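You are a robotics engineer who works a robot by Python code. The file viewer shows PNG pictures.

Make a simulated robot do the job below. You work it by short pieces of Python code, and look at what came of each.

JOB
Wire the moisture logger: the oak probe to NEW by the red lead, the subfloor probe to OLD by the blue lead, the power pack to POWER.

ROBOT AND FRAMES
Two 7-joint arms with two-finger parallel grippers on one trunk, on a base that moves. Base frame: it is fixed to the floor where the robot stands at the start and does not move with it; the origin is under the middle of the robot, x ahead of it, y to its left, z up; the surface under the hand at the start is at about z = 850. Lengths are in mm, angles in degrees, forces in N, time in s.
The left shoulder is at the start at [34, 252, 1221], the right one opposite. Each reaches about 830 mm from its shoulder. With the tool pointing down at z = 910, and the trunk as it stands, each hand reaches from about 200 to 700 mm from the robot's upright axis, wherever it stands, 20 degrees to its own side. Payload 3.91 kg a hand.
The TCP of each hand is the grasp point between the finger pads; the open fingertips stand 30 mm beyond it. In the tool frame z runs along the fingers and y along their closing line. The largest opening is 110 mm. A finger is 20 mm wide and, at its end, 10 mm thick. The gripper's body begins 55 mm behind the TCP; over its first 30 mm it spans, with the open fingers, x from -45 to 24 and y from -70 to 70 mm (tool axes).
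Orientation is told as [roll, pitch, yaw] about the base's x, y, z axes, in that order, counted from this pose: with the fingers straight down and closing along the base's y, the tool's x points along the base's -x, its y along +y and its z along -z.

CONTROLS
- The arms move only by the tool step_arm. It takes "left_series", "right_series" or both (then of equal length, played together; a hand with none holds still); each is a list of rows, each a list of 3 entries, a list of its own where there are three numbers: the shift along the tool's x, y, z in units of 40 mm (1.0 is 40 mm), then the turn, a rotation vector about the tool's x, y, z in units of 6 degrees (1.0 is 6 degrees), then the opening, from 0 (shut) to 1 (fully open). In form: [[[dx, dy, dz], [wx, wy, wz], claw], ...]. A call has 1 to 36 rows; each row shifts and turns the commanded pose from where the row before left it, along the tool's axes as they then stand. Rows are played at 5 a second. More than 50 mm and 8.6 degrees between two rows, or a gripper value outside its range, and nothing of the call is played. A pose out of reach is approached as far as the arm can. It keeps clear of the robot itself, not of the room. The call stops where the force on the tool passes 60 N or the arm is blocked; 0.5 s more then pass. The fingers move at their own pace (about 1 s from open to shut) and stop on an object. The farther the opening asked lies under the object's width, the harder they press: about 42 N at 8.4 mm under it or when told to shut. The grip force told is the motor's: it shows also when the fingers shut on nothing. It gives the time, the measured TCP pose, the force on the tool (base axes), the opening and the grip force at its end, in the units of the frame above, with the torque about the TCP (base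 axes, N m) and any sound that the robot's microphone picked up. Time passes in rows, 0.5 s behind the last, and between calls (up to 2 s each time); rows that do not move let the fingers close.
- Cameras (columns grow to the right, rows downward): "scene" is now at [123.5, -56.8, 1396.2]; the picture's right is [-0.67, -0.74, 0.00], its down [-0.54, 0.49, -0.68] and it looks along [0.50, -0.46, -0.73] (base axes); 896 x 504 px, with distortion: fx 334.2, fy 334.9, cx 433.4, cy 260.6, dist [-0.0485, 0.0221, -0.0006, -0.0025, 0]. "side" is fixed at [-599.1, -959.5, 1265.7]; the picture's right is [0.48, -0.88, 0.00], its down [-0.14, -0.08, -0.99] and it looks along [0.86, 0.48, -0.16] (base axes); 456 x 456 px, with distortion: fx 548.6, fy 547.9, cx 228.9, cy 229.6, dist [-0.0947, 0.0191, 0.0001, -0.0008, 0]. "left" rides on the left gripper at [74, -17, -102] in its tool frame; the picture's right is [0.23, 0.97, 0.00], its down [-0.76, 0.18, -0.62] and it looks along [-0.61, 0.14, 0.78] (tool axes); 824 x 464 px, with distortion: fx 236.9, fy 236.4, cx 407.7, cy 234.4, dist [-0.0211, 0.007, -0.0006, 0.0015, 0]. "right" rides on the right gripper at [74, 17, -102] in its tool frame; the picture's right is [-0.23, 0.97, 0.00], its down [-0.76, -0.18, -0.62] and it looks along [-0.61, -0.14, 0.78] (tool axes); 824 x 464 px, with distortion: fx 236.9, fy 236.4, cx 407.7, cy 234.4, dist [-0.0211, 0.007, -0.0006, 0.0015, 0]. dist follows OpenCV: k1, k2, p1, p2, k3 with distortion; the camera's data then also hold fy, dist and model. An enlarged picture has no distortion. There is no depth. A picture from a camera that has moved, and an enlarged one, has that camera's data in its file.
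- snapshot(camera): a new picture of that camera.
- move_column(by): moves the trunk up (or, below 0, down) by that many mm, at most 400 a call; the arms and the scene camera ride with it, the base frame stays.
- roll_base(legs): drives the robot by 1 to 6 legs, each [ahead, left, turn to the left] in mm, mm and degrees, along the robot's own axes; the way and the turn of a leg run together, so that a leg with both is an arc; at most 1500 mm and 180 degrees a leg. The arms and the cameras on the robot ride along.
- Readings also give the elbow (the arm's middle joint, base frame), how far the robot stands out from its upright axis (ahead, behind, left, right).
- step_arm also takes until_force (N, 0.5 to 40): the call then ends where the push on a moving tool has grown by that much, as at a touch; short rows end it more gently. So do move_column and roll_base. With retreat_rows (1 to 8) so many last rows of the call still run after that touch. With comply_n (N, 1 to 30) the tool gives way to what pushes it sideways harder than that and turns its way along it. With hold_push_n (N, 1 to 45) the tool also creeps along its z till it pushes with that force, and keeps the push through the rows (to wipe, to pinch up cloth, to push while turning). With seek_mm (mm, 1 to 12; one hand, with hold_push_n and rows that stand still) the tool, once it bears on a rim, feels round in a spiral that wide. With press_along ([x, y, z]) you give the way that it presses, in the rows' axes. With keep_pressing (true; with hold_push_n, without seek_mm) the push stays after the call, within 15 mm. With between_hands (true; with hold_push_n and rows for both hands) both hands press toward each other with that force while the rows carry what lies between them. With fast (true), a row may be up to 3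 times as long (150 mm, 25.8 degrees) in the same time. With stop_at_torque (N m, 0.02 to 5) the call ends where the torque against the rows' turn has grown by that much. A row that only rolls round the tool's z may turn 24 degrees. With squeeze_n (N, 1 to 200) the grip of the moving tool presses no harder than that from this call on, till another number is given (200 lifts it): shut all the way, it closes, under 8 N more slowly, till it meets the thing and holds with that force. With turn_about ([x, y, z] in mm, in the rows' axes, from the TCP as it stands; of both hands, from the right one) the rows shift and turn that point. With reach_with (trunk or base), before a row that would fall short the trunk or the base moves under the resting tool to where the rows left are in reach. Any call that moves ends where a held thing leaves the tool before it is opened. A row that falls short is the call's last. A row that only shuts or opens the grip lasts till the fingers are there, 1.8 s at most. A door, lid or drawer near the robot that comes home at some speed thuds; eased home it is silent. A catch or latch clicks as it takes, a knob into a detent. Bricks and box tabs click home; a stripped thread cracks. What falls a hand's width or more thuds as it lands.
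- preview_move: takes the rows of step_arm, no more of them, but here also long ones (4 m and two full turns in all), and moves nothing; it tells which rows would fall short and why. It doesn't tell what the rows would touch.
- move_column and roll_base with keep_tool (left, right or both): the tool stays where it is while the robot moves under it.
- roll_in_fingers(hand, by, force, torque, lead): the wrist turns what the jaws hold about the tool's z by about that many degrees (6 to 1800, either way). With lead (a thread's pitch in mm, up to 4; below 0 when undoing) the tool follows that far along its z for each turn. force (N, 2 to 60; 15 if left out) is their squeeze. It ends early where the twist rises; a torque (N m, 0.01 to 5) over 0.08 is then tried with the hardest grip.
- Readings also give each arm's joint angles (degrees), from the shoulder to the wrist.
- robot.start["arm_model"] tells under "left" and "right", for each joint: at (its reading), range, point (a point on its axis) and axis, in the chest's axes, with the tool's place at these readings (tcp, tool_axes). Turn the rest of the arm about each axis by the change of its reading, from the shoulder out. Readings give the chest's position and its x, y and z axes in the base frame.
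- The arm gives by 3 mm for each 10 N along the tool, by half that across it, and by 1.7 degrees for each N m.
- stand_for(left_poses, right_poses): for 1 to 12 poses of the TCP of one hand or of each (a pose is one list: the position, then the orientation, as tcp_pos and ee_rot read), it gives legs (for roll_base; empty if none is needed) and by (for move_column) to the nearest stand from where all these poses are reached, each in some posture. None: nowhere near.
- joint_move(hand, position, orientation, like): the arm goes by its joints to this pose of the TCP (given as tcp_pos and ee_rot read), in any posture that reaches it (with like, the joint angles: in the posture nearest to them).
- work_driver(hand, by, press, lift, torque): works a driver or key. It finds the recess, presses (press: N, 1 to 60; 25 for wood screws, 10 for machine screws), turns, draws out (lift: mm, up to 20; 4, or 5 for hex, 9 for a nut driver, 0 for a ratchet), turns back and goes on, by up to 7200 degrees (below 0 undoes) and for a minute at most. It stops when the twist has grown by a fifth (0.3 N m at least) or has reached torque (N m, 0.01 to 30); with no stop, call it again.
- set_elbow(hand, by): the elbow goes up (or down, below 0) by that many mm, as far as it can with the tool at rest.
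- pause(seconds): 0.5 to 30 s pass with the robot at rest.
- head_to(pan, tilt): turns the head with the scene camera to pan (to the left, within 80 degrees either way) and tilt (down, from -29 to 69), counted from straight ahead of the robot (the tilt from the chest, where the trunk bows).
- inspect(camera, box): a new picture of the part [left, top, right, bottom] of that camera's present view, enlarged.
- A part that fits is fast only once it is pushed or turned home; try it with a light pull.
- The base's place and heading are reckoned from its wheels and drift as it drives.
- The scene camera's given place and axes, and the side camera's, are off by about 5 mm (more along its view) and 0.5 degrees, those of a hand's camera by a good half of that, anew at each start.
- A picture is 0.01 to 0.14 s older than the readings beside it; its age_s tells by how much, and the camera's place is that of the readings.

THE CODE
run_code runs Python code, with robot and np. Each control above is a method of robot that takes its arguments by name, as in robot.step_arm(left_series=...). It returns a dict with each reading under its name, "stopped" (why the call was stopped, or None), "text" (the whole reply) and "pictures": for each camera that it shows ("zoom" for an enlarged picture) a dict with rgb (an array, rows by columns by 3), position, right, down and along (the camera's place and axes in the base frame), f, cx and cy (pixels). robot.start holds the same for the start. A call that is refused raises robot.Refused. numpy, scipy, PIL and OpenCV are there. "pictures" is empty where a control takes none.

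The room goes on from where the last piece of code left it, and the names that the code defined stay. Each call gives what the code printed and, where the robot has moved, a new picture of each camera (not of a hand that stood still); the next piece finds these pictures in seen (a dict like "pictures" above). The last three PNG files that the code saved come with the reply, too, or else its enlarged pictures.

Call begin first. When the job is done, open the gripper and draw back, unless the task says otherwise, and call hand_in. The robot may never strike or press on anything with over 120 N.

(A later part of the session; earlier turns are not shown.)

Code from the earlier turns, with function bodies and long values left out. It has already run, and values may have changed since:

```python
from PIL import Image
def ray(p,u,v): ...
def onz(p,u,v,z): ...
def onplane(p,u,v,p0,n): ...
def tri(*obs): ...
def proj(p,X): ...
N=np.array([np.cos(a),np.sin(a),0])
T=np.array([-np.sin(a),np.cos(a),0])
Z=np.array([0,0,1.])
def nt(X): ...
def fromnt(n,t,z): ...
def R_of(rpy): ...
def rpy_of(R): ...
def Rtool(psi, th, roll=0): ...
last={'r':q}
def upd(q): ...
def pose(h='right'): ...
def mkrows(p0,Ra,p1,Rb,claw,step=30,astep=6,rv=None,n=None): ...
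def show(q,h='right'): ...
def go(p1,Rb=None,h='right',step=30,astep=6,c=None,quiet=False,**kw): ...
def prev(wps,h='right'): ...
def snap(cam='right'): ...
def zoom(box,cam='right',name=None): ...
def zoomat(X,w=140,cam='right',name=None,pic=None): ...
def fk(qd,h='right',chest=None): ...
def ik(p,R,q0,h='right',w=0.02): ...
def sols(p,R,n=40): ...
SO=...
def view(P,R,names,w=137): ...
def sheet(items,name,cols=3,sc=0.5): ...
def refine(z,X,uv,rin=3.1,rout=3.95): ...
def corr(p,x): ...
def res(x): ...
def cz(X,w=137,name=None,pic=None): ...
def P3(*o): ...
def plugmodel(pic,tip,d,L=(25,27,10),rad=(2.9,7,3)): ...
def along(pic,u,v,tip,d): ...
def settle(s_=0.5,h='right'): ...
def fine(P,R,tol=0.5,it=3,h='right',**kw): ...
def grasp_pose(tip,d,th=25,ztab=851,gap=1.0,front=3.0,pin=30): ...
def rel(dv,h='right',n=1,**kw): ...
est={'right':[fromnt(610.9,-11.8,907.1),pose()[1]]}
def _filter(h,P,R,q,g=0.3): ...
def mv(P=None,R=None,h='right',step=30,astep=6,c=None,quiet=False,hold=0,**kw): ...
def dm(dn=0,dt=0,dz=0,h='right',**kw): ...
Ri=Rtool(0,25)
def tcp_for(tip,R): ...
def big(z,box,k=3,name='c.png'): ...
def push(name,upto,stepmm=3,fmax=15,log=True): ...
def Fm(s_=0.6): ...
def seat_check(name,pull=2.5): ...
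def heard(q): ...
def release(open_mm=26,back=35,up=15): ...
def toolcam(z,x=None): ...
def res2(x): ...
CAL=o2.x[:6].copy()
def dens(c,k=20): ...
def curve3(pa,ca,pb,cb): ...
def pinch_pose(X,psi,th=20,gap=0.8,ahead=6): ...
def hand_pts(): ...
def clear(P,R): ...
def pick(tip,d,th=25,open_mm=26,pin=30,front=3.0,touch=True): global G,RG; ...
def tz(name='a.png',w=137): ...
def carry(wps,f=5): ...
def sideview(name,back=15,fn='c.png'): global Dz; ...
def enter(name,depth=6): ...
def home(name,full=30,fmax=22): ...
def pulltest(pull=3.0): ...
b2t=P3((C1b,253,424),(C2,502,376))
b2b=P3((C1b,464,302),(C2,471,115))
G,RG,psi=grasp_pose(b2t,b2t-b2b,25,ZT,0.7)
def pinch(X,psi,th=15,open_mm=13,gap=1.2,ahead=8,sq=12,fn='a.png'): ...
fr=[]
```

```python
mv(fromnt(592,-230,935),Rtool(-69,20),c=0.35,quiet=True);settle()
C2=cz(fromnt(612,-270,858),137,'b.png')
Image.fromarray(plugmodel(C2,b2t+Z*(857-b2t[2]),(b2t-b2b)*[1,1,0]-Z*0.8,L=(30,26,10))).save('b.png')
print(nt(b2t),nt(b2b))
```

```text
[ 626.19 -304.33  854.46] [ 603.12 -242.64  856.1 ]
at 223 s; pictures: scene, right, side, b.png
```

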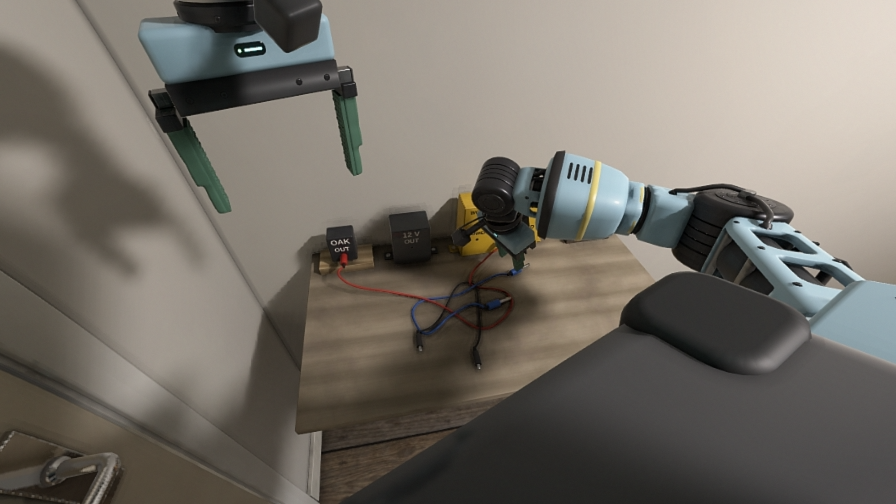

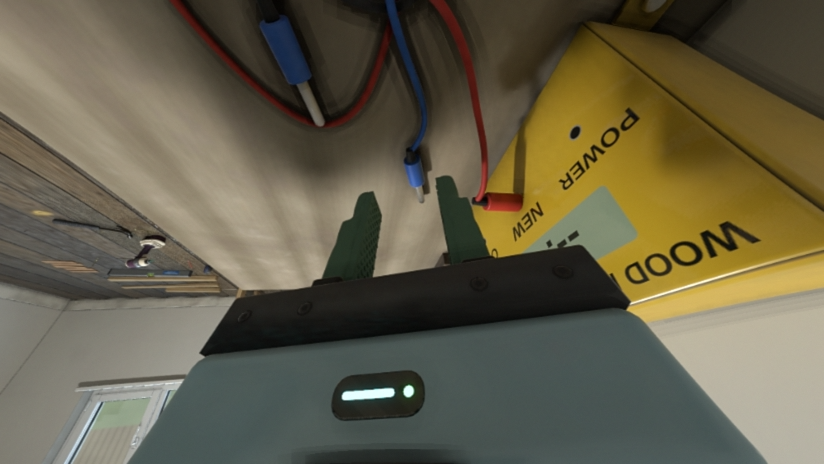

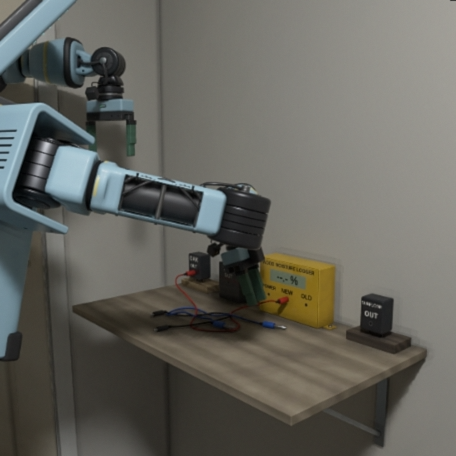

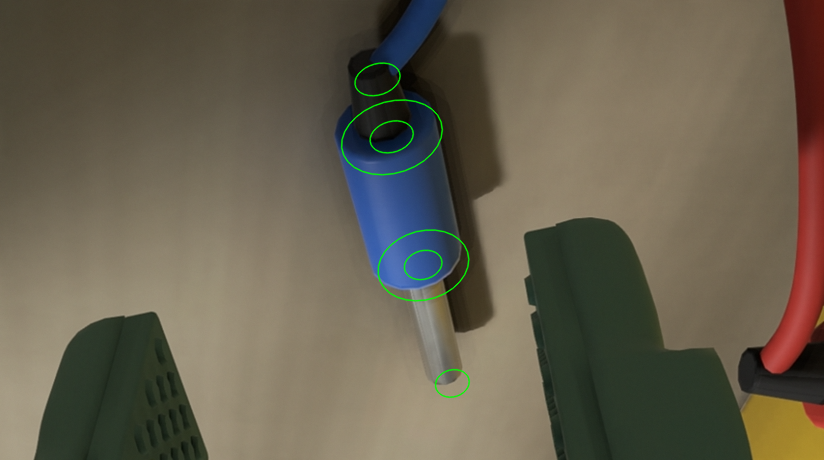

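```python
b2t=onz(C2,445,372,856.8);b2b=onz(C2,368,63,857.8);print(nt(b2t),nt(b2b),np.linalg.norm(b2t-b2b))
ok=pick(b2t,b2t-b2b,open_mm=24);print(ok)
g1=tz('a.png')
if ok:
    mv(c=0.0,hold=4,squeeze_n=200)
    g2=tz('b.png')
```

```text
[ 624.5  -301.83  856.8 ] [ 601.51 -240.18  857.8 ] 65.80692295634964
G [ 605.37 -250.54  882.72] -69.54952073780501 {'pack': 94.2, 'logger': 15.8, 'oak': 211.2, 'sub': 210.0, 'wall': 81.3, 'shelf': 69.4}
t 229.6 stop stopped in row 10 (right hand): the force on the tool changed by as much as was asked; the commanded pose now lies on the row's line, as far along as the tool got | ntz [ 604.47 -250.04  881.6 ] rot [0.1, -24.9, -89.5] F(ntz) [-0.79 -0.18 -0.8 ] w 24.0 g 0.1 
   q [77.8, 56.3, -77.5, 92.1, 53.3, -93.5, 126.5] elbow [ 383.44 -402.96 1123.5 ]
    ["right joints allow a turn about the tool's z of: [50.0, -310.0]", "stopped in row 10 (right hand): the force on the tool changed by as much as was asked; the commanded pose now lies on the row's line, as far along as the tool got"]
   est [ 604.47 -250.04  881.6 ] torque [-0.01  0.03  0.  ]
touch z 881.6
True
t 231.2 stop None | ntz [ 604.61 -250.41  881.6 ] rot [-0.2, -24.9, -89.4] F(ntz) [0.56 0.21 0.3 ] w 11.9 g 42.0 
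   q [77.9, 56.3, -77.4, 91.9, 53.6, -93.6, 126.2] elbow [ 383.44 -402.96 1123.5 ]
    ["right joints allow a turn about the tool's z of: [50.0, -310.0]"]
   est [ 604.83 -250.34  881.87] torque [-0.04  0.02  0.  ]
at 231 s; pictures: scene, right, side, a.png, b.png
```

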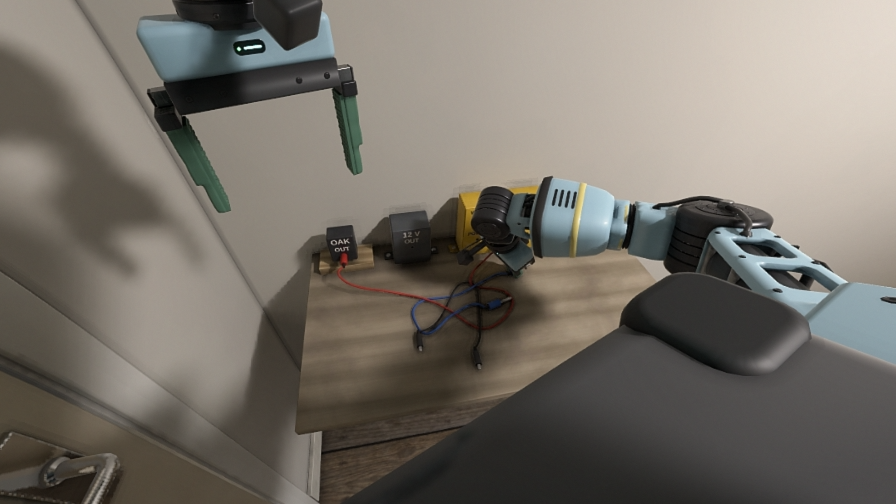

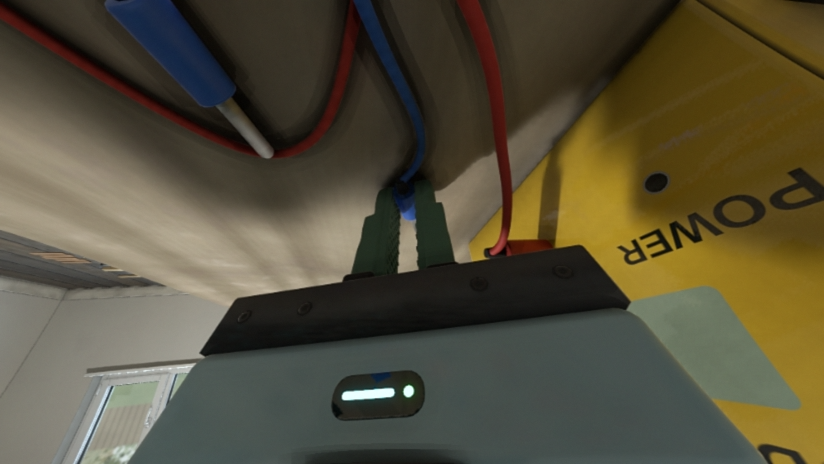

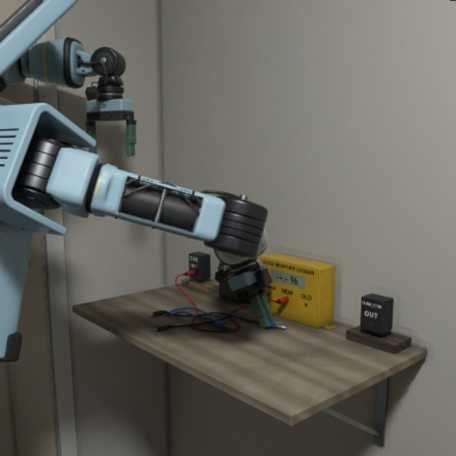

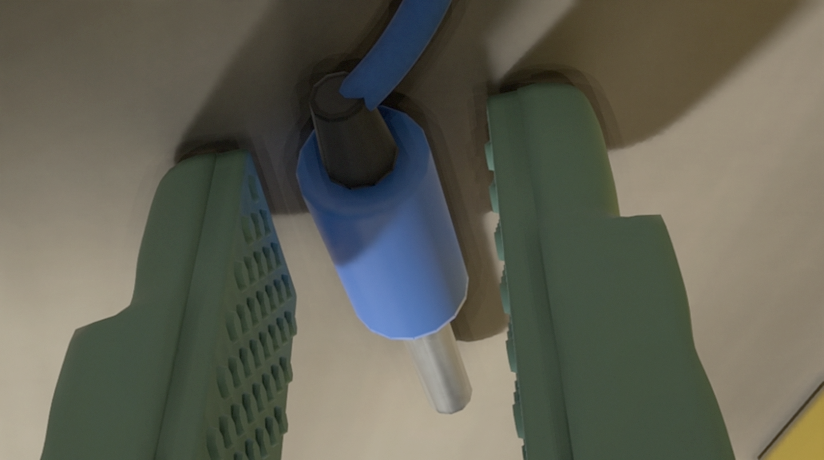

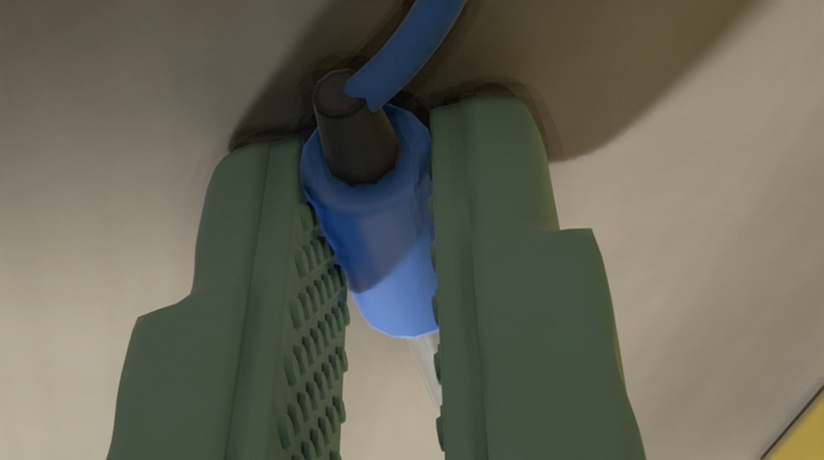

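```python
TIP=Ri.T@fromnt(55,-0.2,-24.4)
carry([(est['right'][0]+fromnt(-8,-12,22),RG),(fromnt(590,-295,922),Rtool(-35,25)),(tcp_for(SO['OLD']-N*20,Ri),Ri)])
sideview('OLD');g3=tz('a.png')
```

```text
[ 596.54 -261.92  903.91] F [0.79 0.18 0.  ] 11.9 []
[ 590.28 -295.54  921.88] F [-0.49  0.46 -0.9 ] 11.9 []
[ 609.12 -308.92  923.72] F [0.41 0.04 0.3 ] 11.9 []
rel. to socket px: tip [-139.   39.] pin base [-355.  102.] relief [-623.  180.] per mm [array([ 7.1, -2.1]), array([-7.9, -2.3]), array([  0.2, -10.1])]
at 238 s; pictures: scene, right, side, c.png, a.png
```

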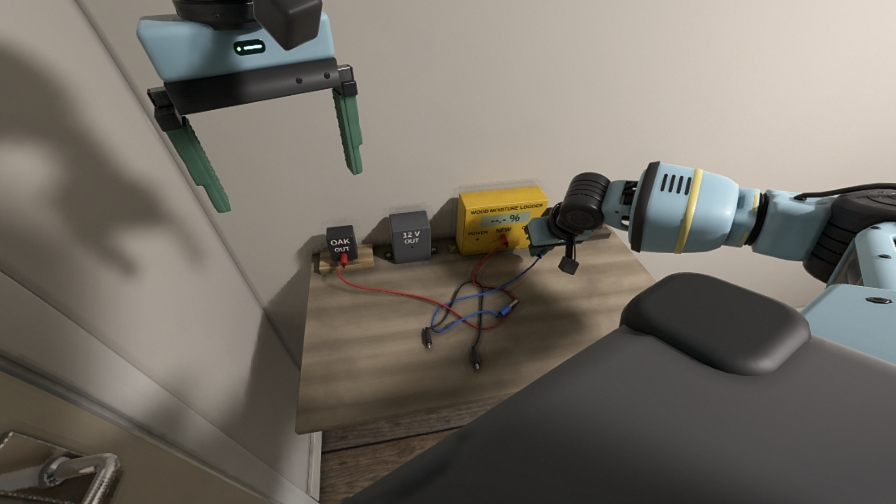

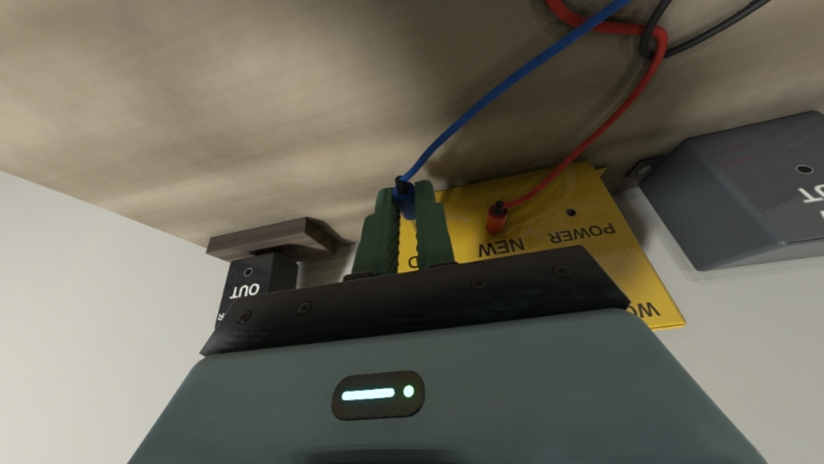

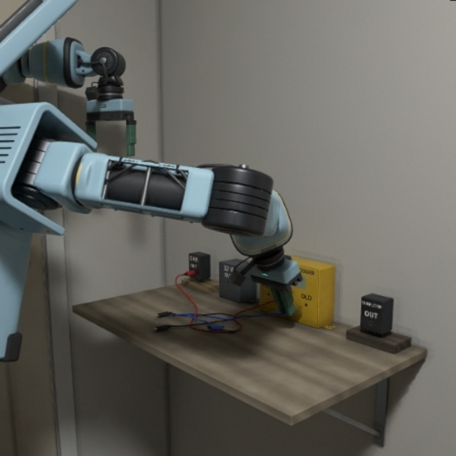

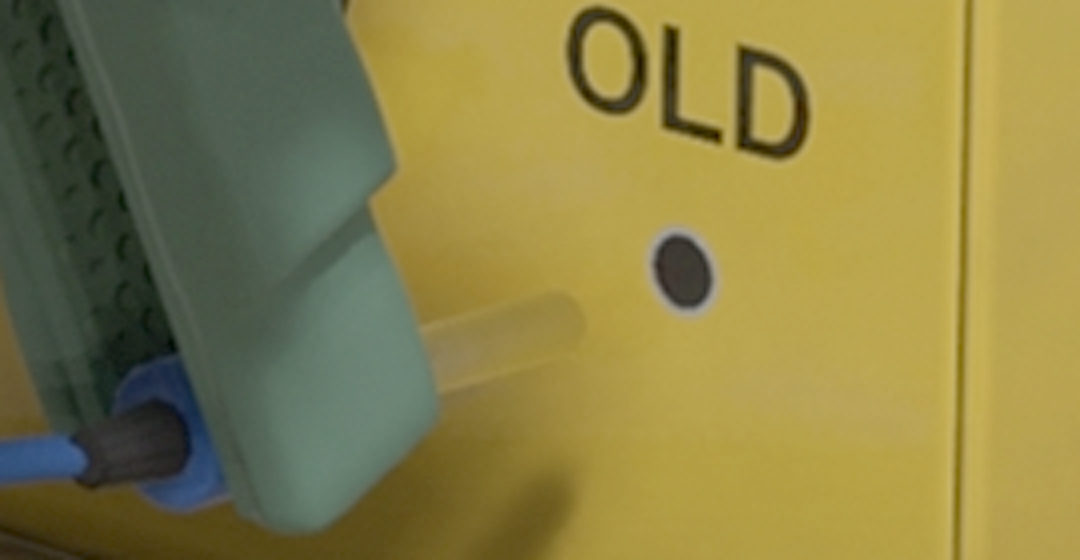

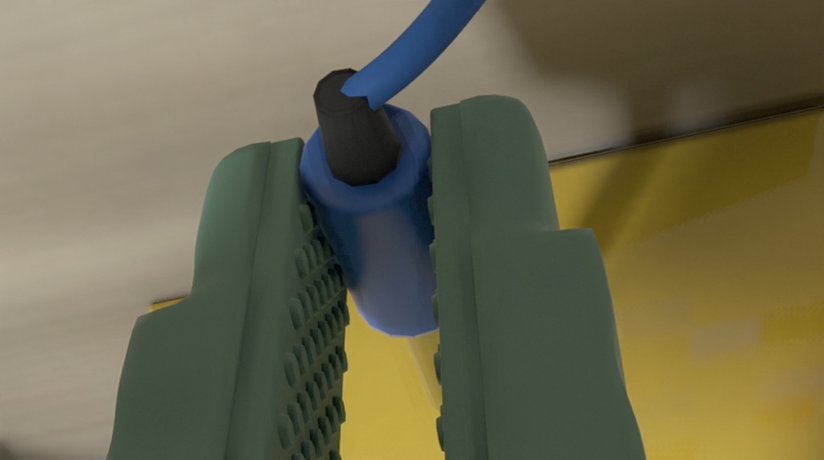

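```python
SO['OLD']=SO['OLD']-N*1.7
TIP=Ri.T@fromnt(55,-1.0,-25.5)
mv(tcp_for(SO['OLD']-N*5,Ri),Ri,step=4,until_force=3,quiet=True)
sideview('OLD')
pic=corr(snap(),CAL)
zz=cz(SO['POWER'],137,'a.png');print(proj(zz,SO['POWER']), proj(zz,SO['POWER']+T)-proj(zz,SO['POWER']),proj(zz,SO['POWER']+Z)-proj(zz,SO['POWER']),proj(zz,SO['POWER']+N)-proj(zz,SO['POWER']))
```

```text
rel. to socket px: tip [-35.  20.] pin base [-248.   82.] relief [-512.  158.] per mm [array([ 7., -2.]), array([-7.9, -2.3]), array([  0.2, -10.1])]
[389.33 234.83] [ 8.52 -1.54] [3.26 6.58] [-3.27  4.21]
at 239 s; pictures: scene, right, side, c.png, a.png
```

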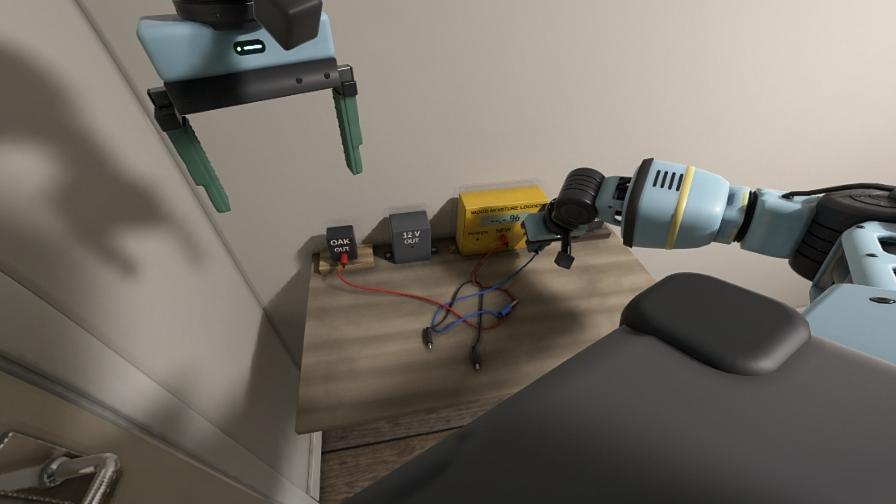

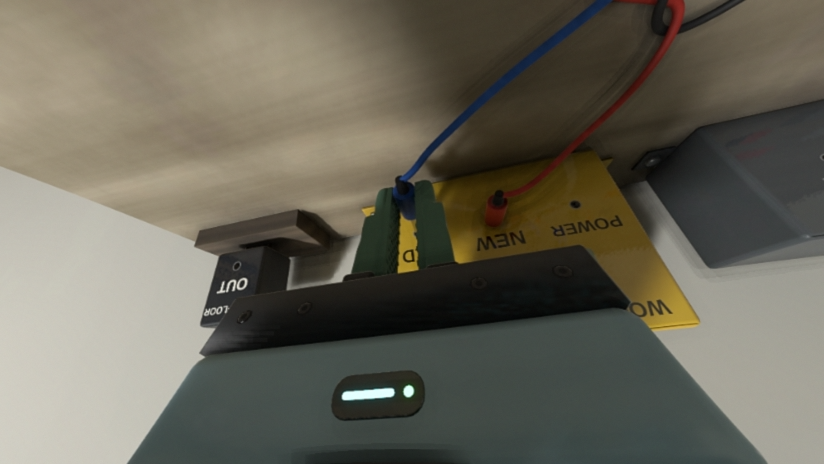

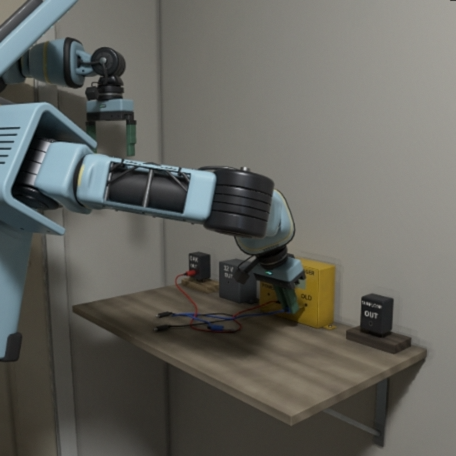

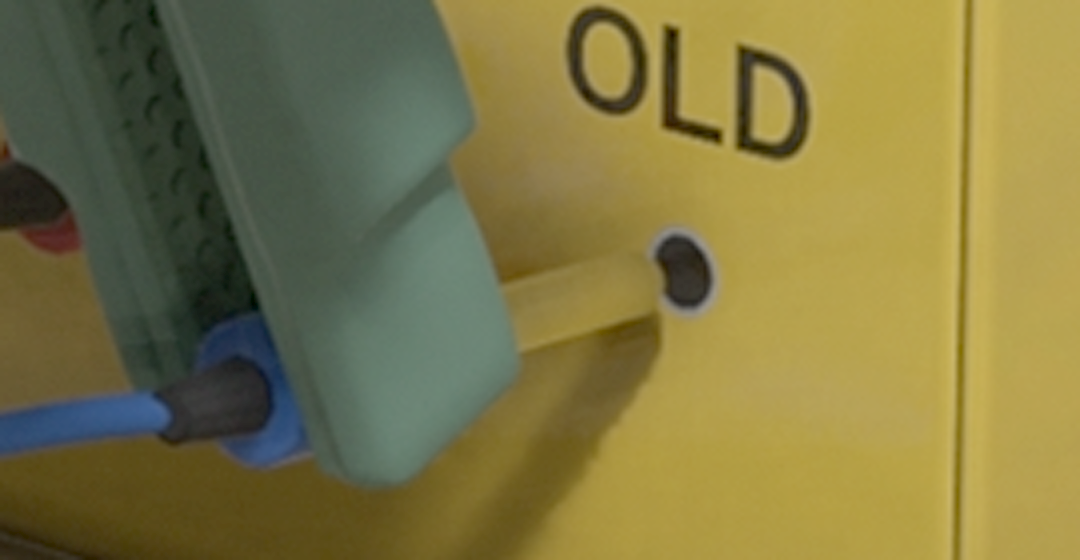

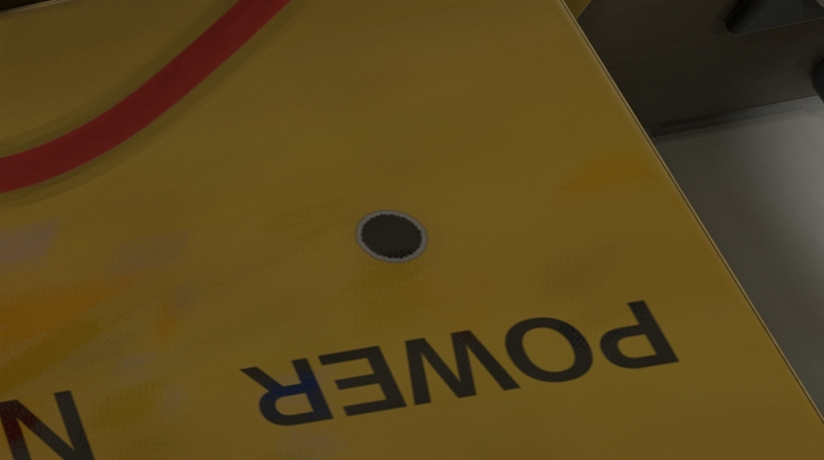

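```python
def straight_in(name,dist=11):
    q=dm(dist,0,0,step=1,until_force=4,quiet=True)
    print('tip',nt(pose()[0]+pose()[1]@TIP-SO[name]),'F',nt(q['right_contact_force']))
    return not q['stopped']
ok=straight_in('OLD')
if ok: sn=home('OLD')
sideview('OLD');g3=tz('a.png')
```

```text
tip [ 5.49 -0.52 -0.84] F [-0.56 -0.21 -2.  ]
tip [ 9.25 -0.46 -0.63] F [-1.56 -3.02 -1.  ] 11.9 []
tip [ 9.9   0.19 -1.73] F [-3.74 -0.83 -0.7 ] 11.9 []
tip [14.17  0.6   0.08] F [-2.46 -0.26 -2.3 ] 11.9 []
tip [16.04 -0.6   0.07] F [-2.43  0.82 -1.4 ] 11.9 []
tip [17.28  0.24  0.38] F [-7.51 -0.71  0.3 ] 11.9 []
tip [19.03 -1.11  0.38] F [-10.41  -0.92  -0.3 ] 11.9 []
tip [22.43  0.27 -0.61] F [-8.88 -1.32 -0.2 ] 11.9 []
tip [25.99  0.07 -0.6 ] F [-8.98 -0.18 -1.6 ] 11.9 []
tip [28.78 -0.1  -0.01] F [-8.22 -0.22 -0.4 ] 11.9 ['heard: snap']
tip [29.3  -1.04 -0.3 ] F [-11.57  -0.38  -1.3 ] 11.9 []
tip [29.29 -1.04 -0.3 ] F [-16.1   -1.07   0.9 ] 11.9 []
rel. to socket px: tip [218. -56.] pin base [13.  3.] relief [-241.   77.] per mm [array([ 6.7, -2. ]), array([-7.9, -2.2]), array([ 0.2, -9.9])]
at 259 s; pictures: scene, right, side, c.png, a.png
```

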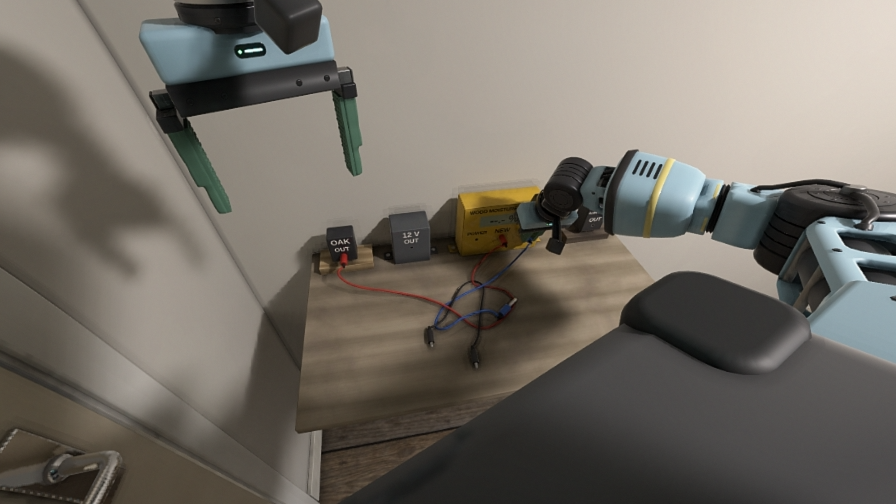

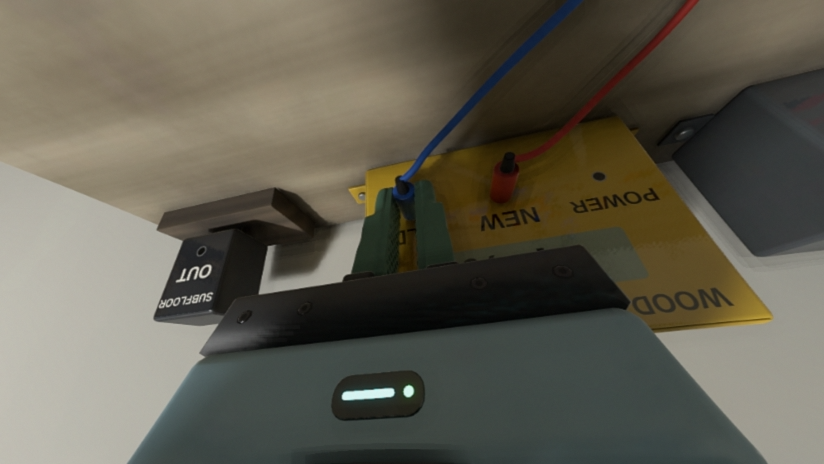

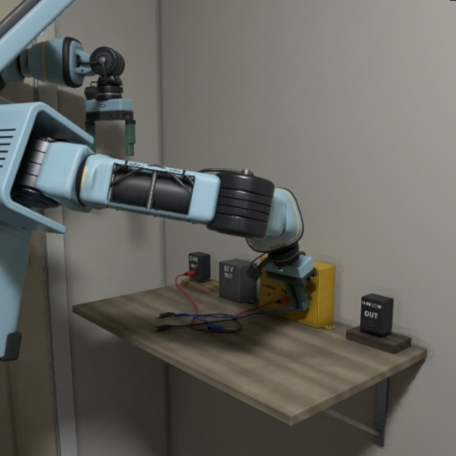

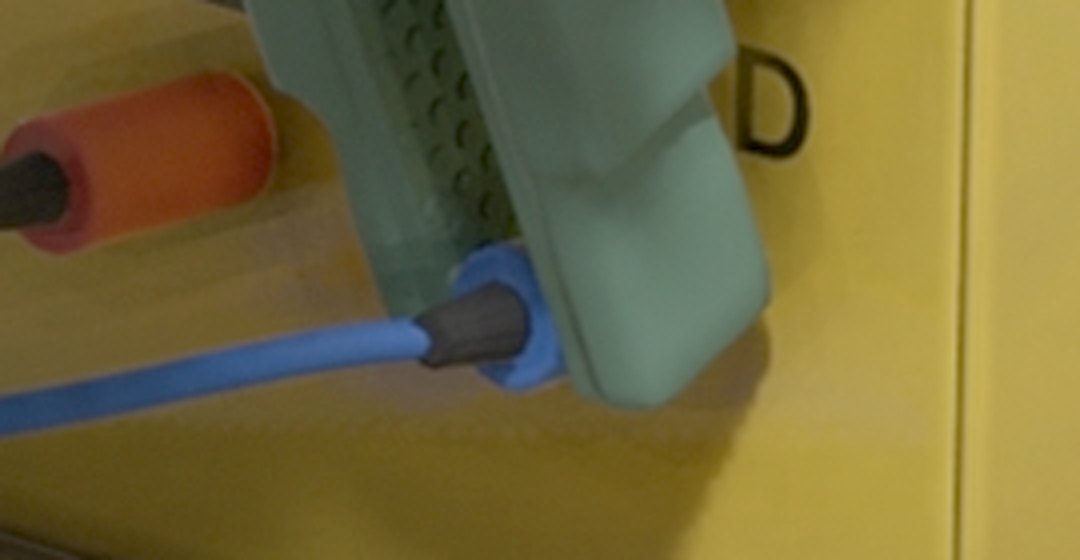

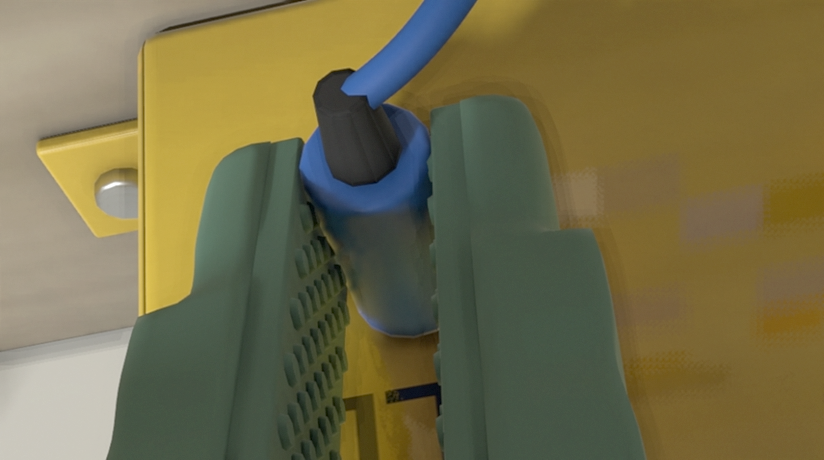

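```python
pulltest()
release(26,25,30)
sideview('OLD',fn='a.png')
dm(-15,0,25,quiet=True)
mv(fromnt(520,-150,1010),Rtool(0,-5),c=1.0,quiet=True);settle()
OV=corr(zoom([250,20,590,212],name='b.png'),CAL)
mv(fromnt(540,-160,985),Rtool(70,5),c=1.0,quiet=True);settle()
OV2=corr(zoom([270,50,610,242],name='c.png'),CAL)
```

```text
pull [ 3.53 -0.63 -2.1 ] moved [-0.32 -0.01 -0.6 ]
  rest [-0.32 -0.01  0.6 ] moved [-0.88  0.96 -0.9 ]
t 266.6 stop None | ntz [ 629.74 -308.63  955.  ] rot [-0.2, -25.2, -19.7] F(ntz) [0.46 0.49 0.8 ] w 26.2 g 0.0 
   q [80.1, 78.5, -75.4, 102.3, 63.1, -62.8, 49.9] elbow [ 310.53 -495.9  1183.6 ]
    ["right joints allow a turn about the tool's z of: [120.0, -220.0]"]
   est [ 630.3  -308.54  954.51] torque [0.02 0.02 0.02]
rel. to socket px: tip [  32. -309.] pin base [-180. -252.] relief [-443. -182.] per mm [array([ 6.9, -1.9]), array([-7.9, -2.1]), array([  0.2, -10.1])]
at 273 s; pictures: scene, right, side, a.png, b.png, c.png
```

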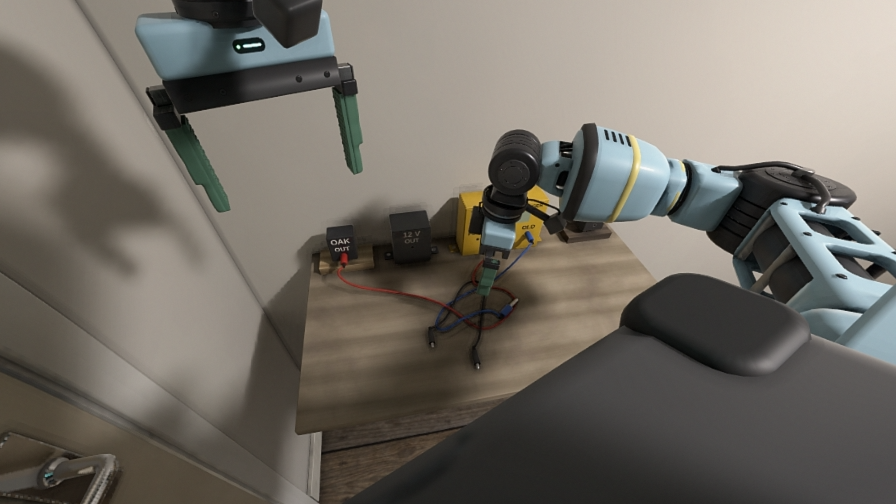

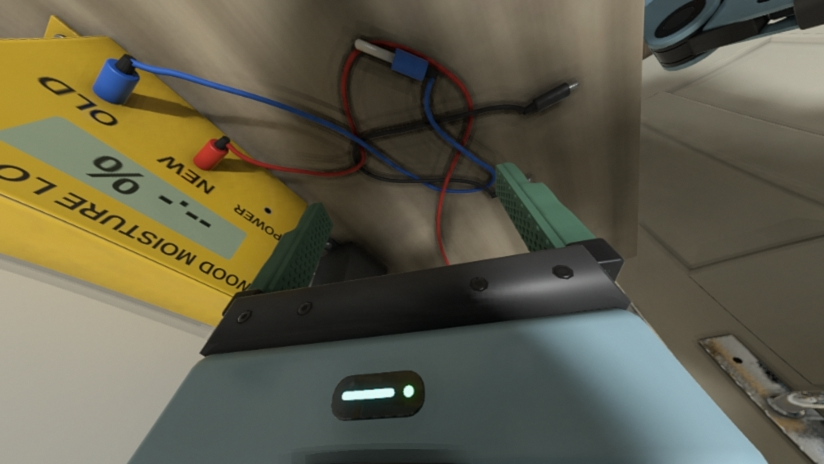

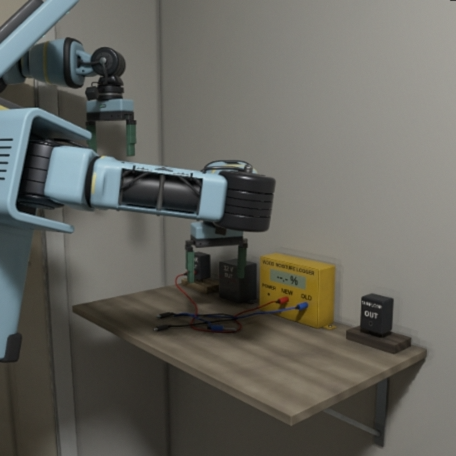

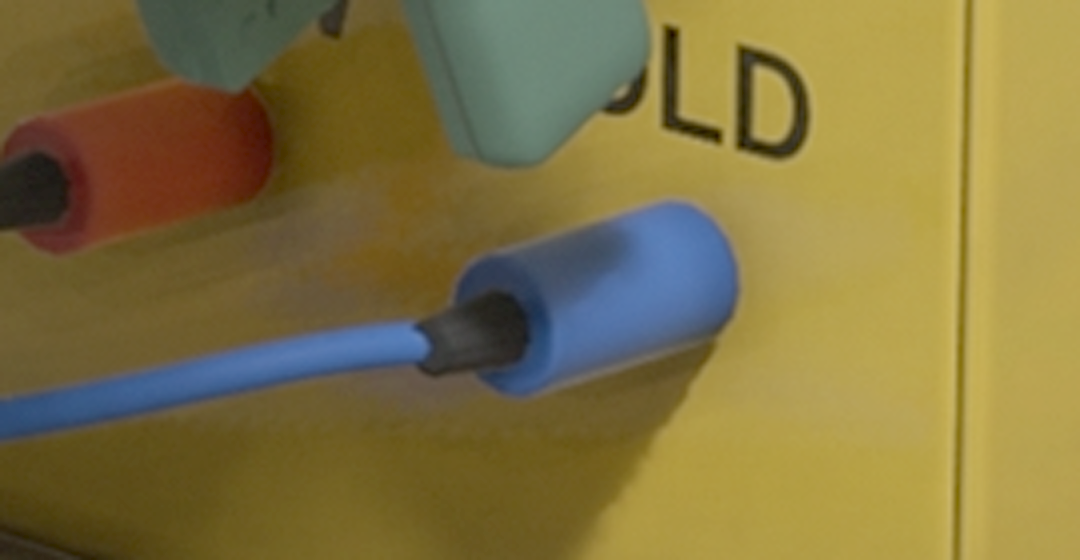

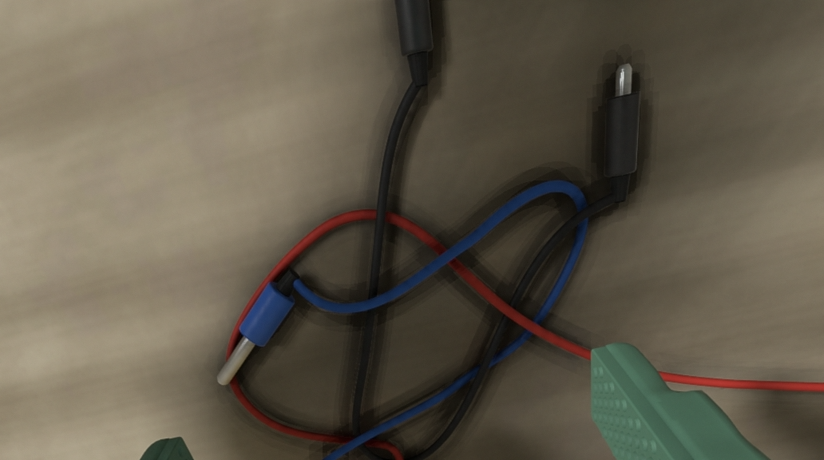

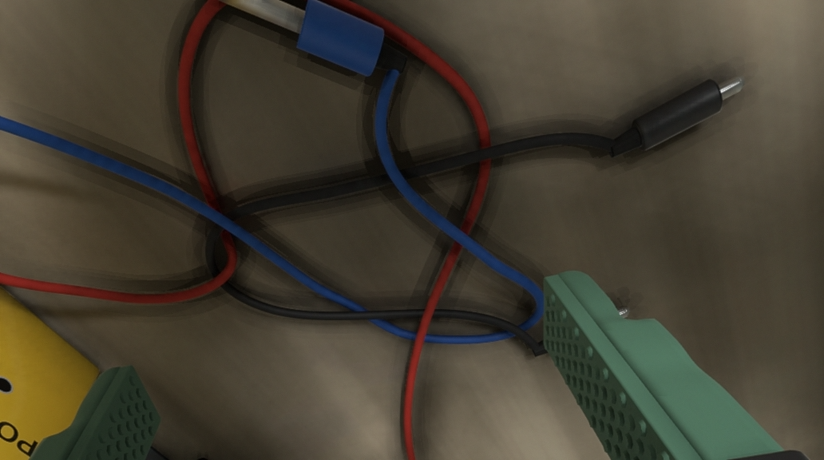

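```python
cv=curve3(OV,[(418,458),(440,440),(460,412),(475,385)],OV2,[(225,283),(245,300),(275,311),(320,315),(370,315),(420,313)])
print('blue',[nt(onz(OV,u,v,858)).round() for u,v in [(475,372),(420,405),(360,440)]])
print('red bend',[nt(onz(OV2,u,v,862)).round() for u,v in [(232,250),(222,280),(180,298)]])
print('B1',nt(onz(OV,222,381,858)),nt(onz(OV,294,274,858)))
```

```text
[ 592.42 -150.92  865.48] 0.23
[ 587.98 -138.15  859.66] 0.01
[ 575.53 -125.6   857.82] 0.1
[ 564.33 -116.    855.36] 0.17
blue [array([ 557., -115.,  858.]), array([ 567., -145.,  858.]), array([ 580., -179.,  858.])]
red bend [array([ 583., -170.,  862.]), array([ 596., -162.,  862.]), array([ 616., -166.,  862.])]
B1 [ 533.22 -237.22  858.  ] [ 494.24 -186.57  858.  ]
at 273 s; pictures: none, as the robot has not moved
```

```python
mv(fromnt(570,-130,960),Rtool(-45,15),c=0.15,quiet=True)
ok=pinch(fromnt(584,-134,858),-45,15,12,1.5,8);print(ok)
```

```text
G [ 579.68 -129.68  883.67] {'pack': 50.2, 'logger': 67.4, 'oak': 161.0, 'sub': 308.7, 'wall': 115.3, 'shelf': 80.0}
True
at 282 s; pictures: scene, right, side, c.png, a.png
```

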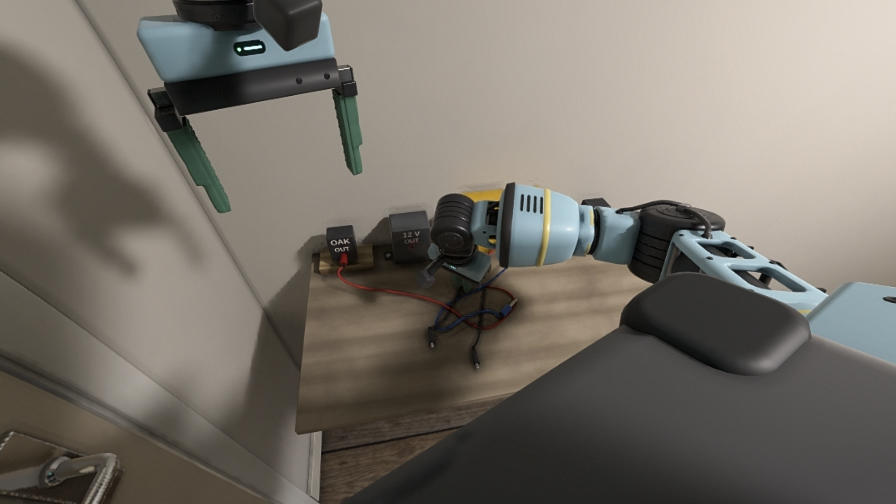

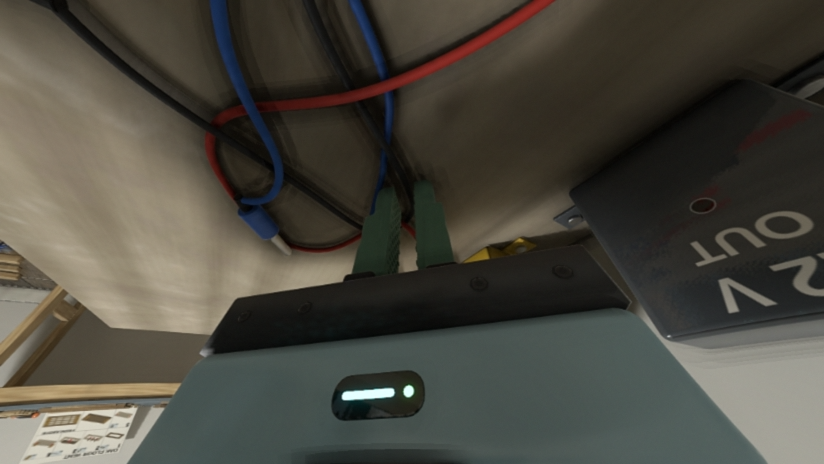

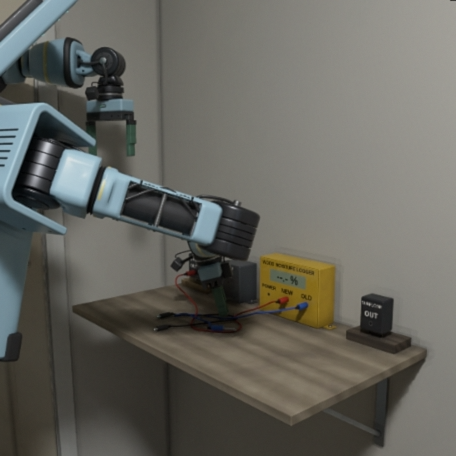

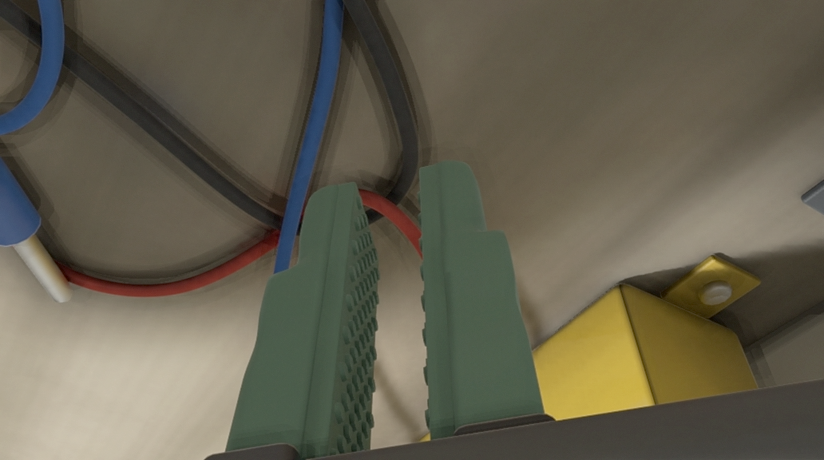

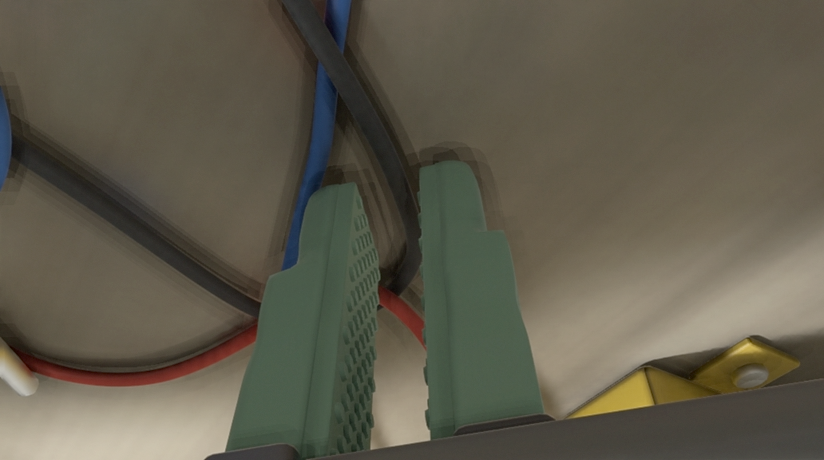

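```python
mv(c=0.0,hold=6,squeeze_n=20,quiet=True);print(last['r']['right_width'])
fr=[]
def stage(wps,ctr=(550,-150,900),w=150,f=2.5):
    for wp in wps:
        P=fromnt(*wp[:3]);R=est['right'][1] if len(wp)<4 else Rtool(wp[3],wp[4])
        q=mv(P,R,step=5,astep=4,quiet=True,until_force=f);print(nt(est['right'][0]),nt(q['right_contact_force']),q['right_width'],heard(q),min(clear(P,R).values()))
        fr.append(zoomat(fromnt(*ctr),w,'side')['rgb'])
        if q['stopped']: break
stage([(600,-120,915),(620,-100,950)])
sheet(fr,'a.png',2,1.4)
e_=zoomat(fromnt(530,-150,860),200,'scene','b.png')
```

```text
2.8
[ 600.41 -119.54  914.94] [ 0.43 -0.59 -0.7 ] 2.8 [] 37.1
[ 619.82 -100.12  950.15] [-0.49 -0.71 -0.1 ] 2.8 [] 57.6
at 289 s; pictures: scene, right, side, a.png, b.png
```

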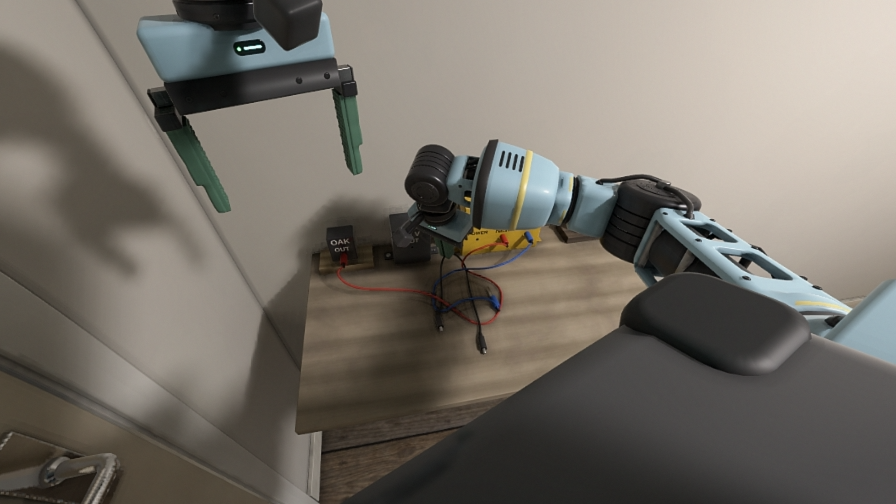

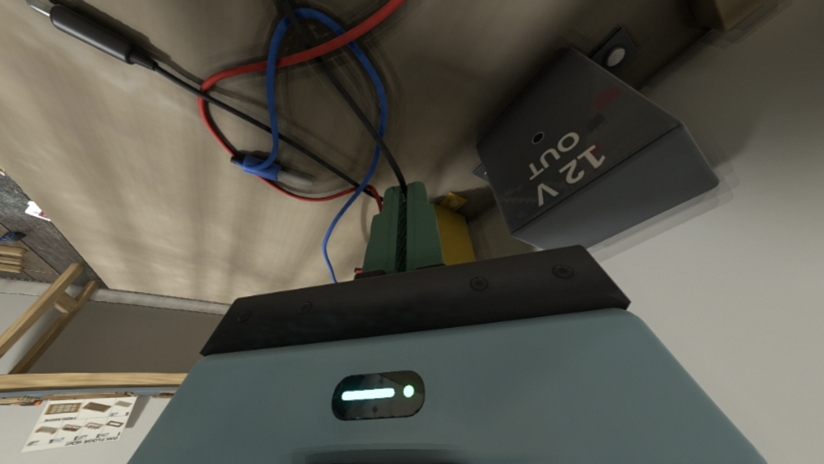

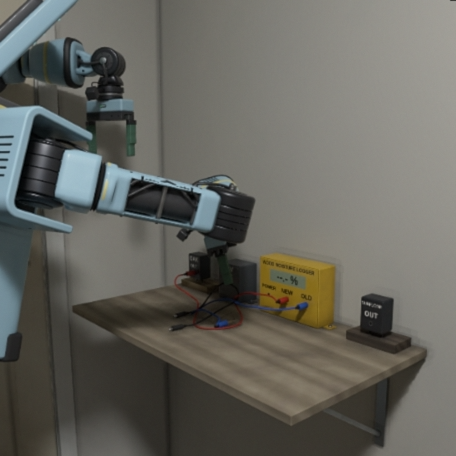

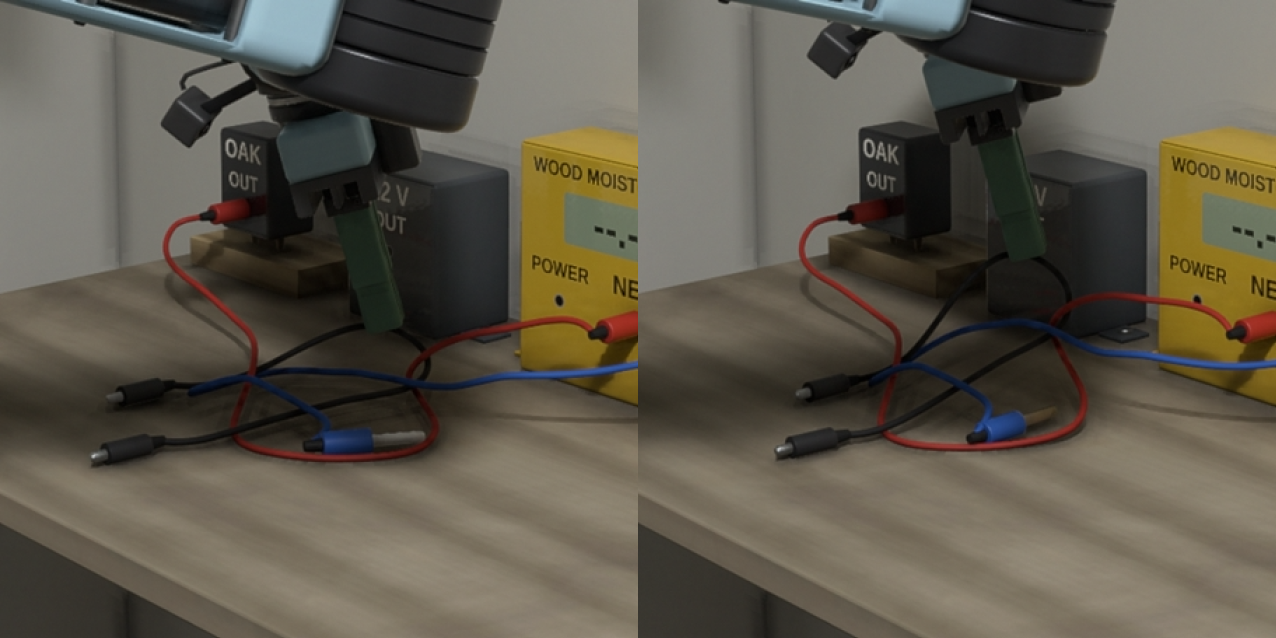

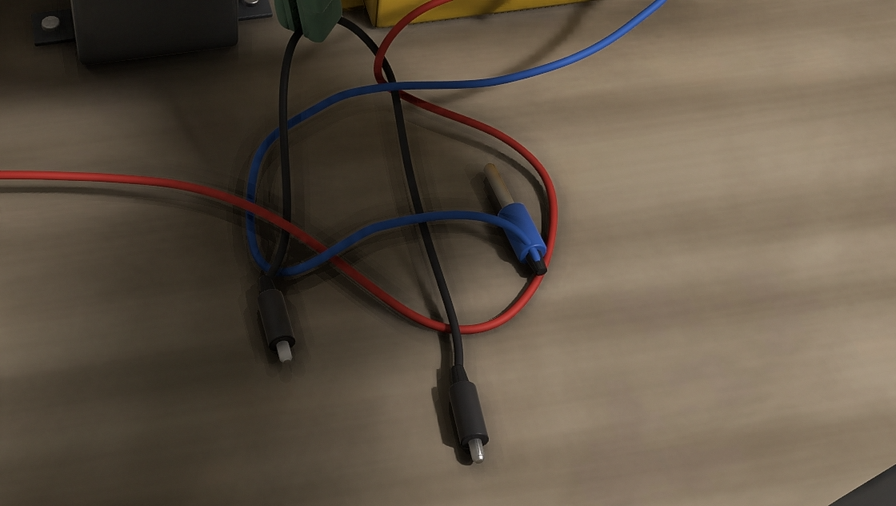

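```python
fr=[]
stage([(632,-85,990),(638,-75,1030)],ctr=(570,-140,920),w=160)
sheet(fr,'a.png',2,1.4)
e_=zoomat(fromnt(570,-150,880),200,'scene','b.png')
```

```text
[631.74 -84.99 989.79] [-0.72  0.8  -0.5 ] 2.8 [] 62.8
[ 638.09  -75.39 1029.85] [-0.5  -0.39 -0.8 ] 2.8 [] 56.9
at 293 s; pictures: scene, right, side, a.png, b.png
```

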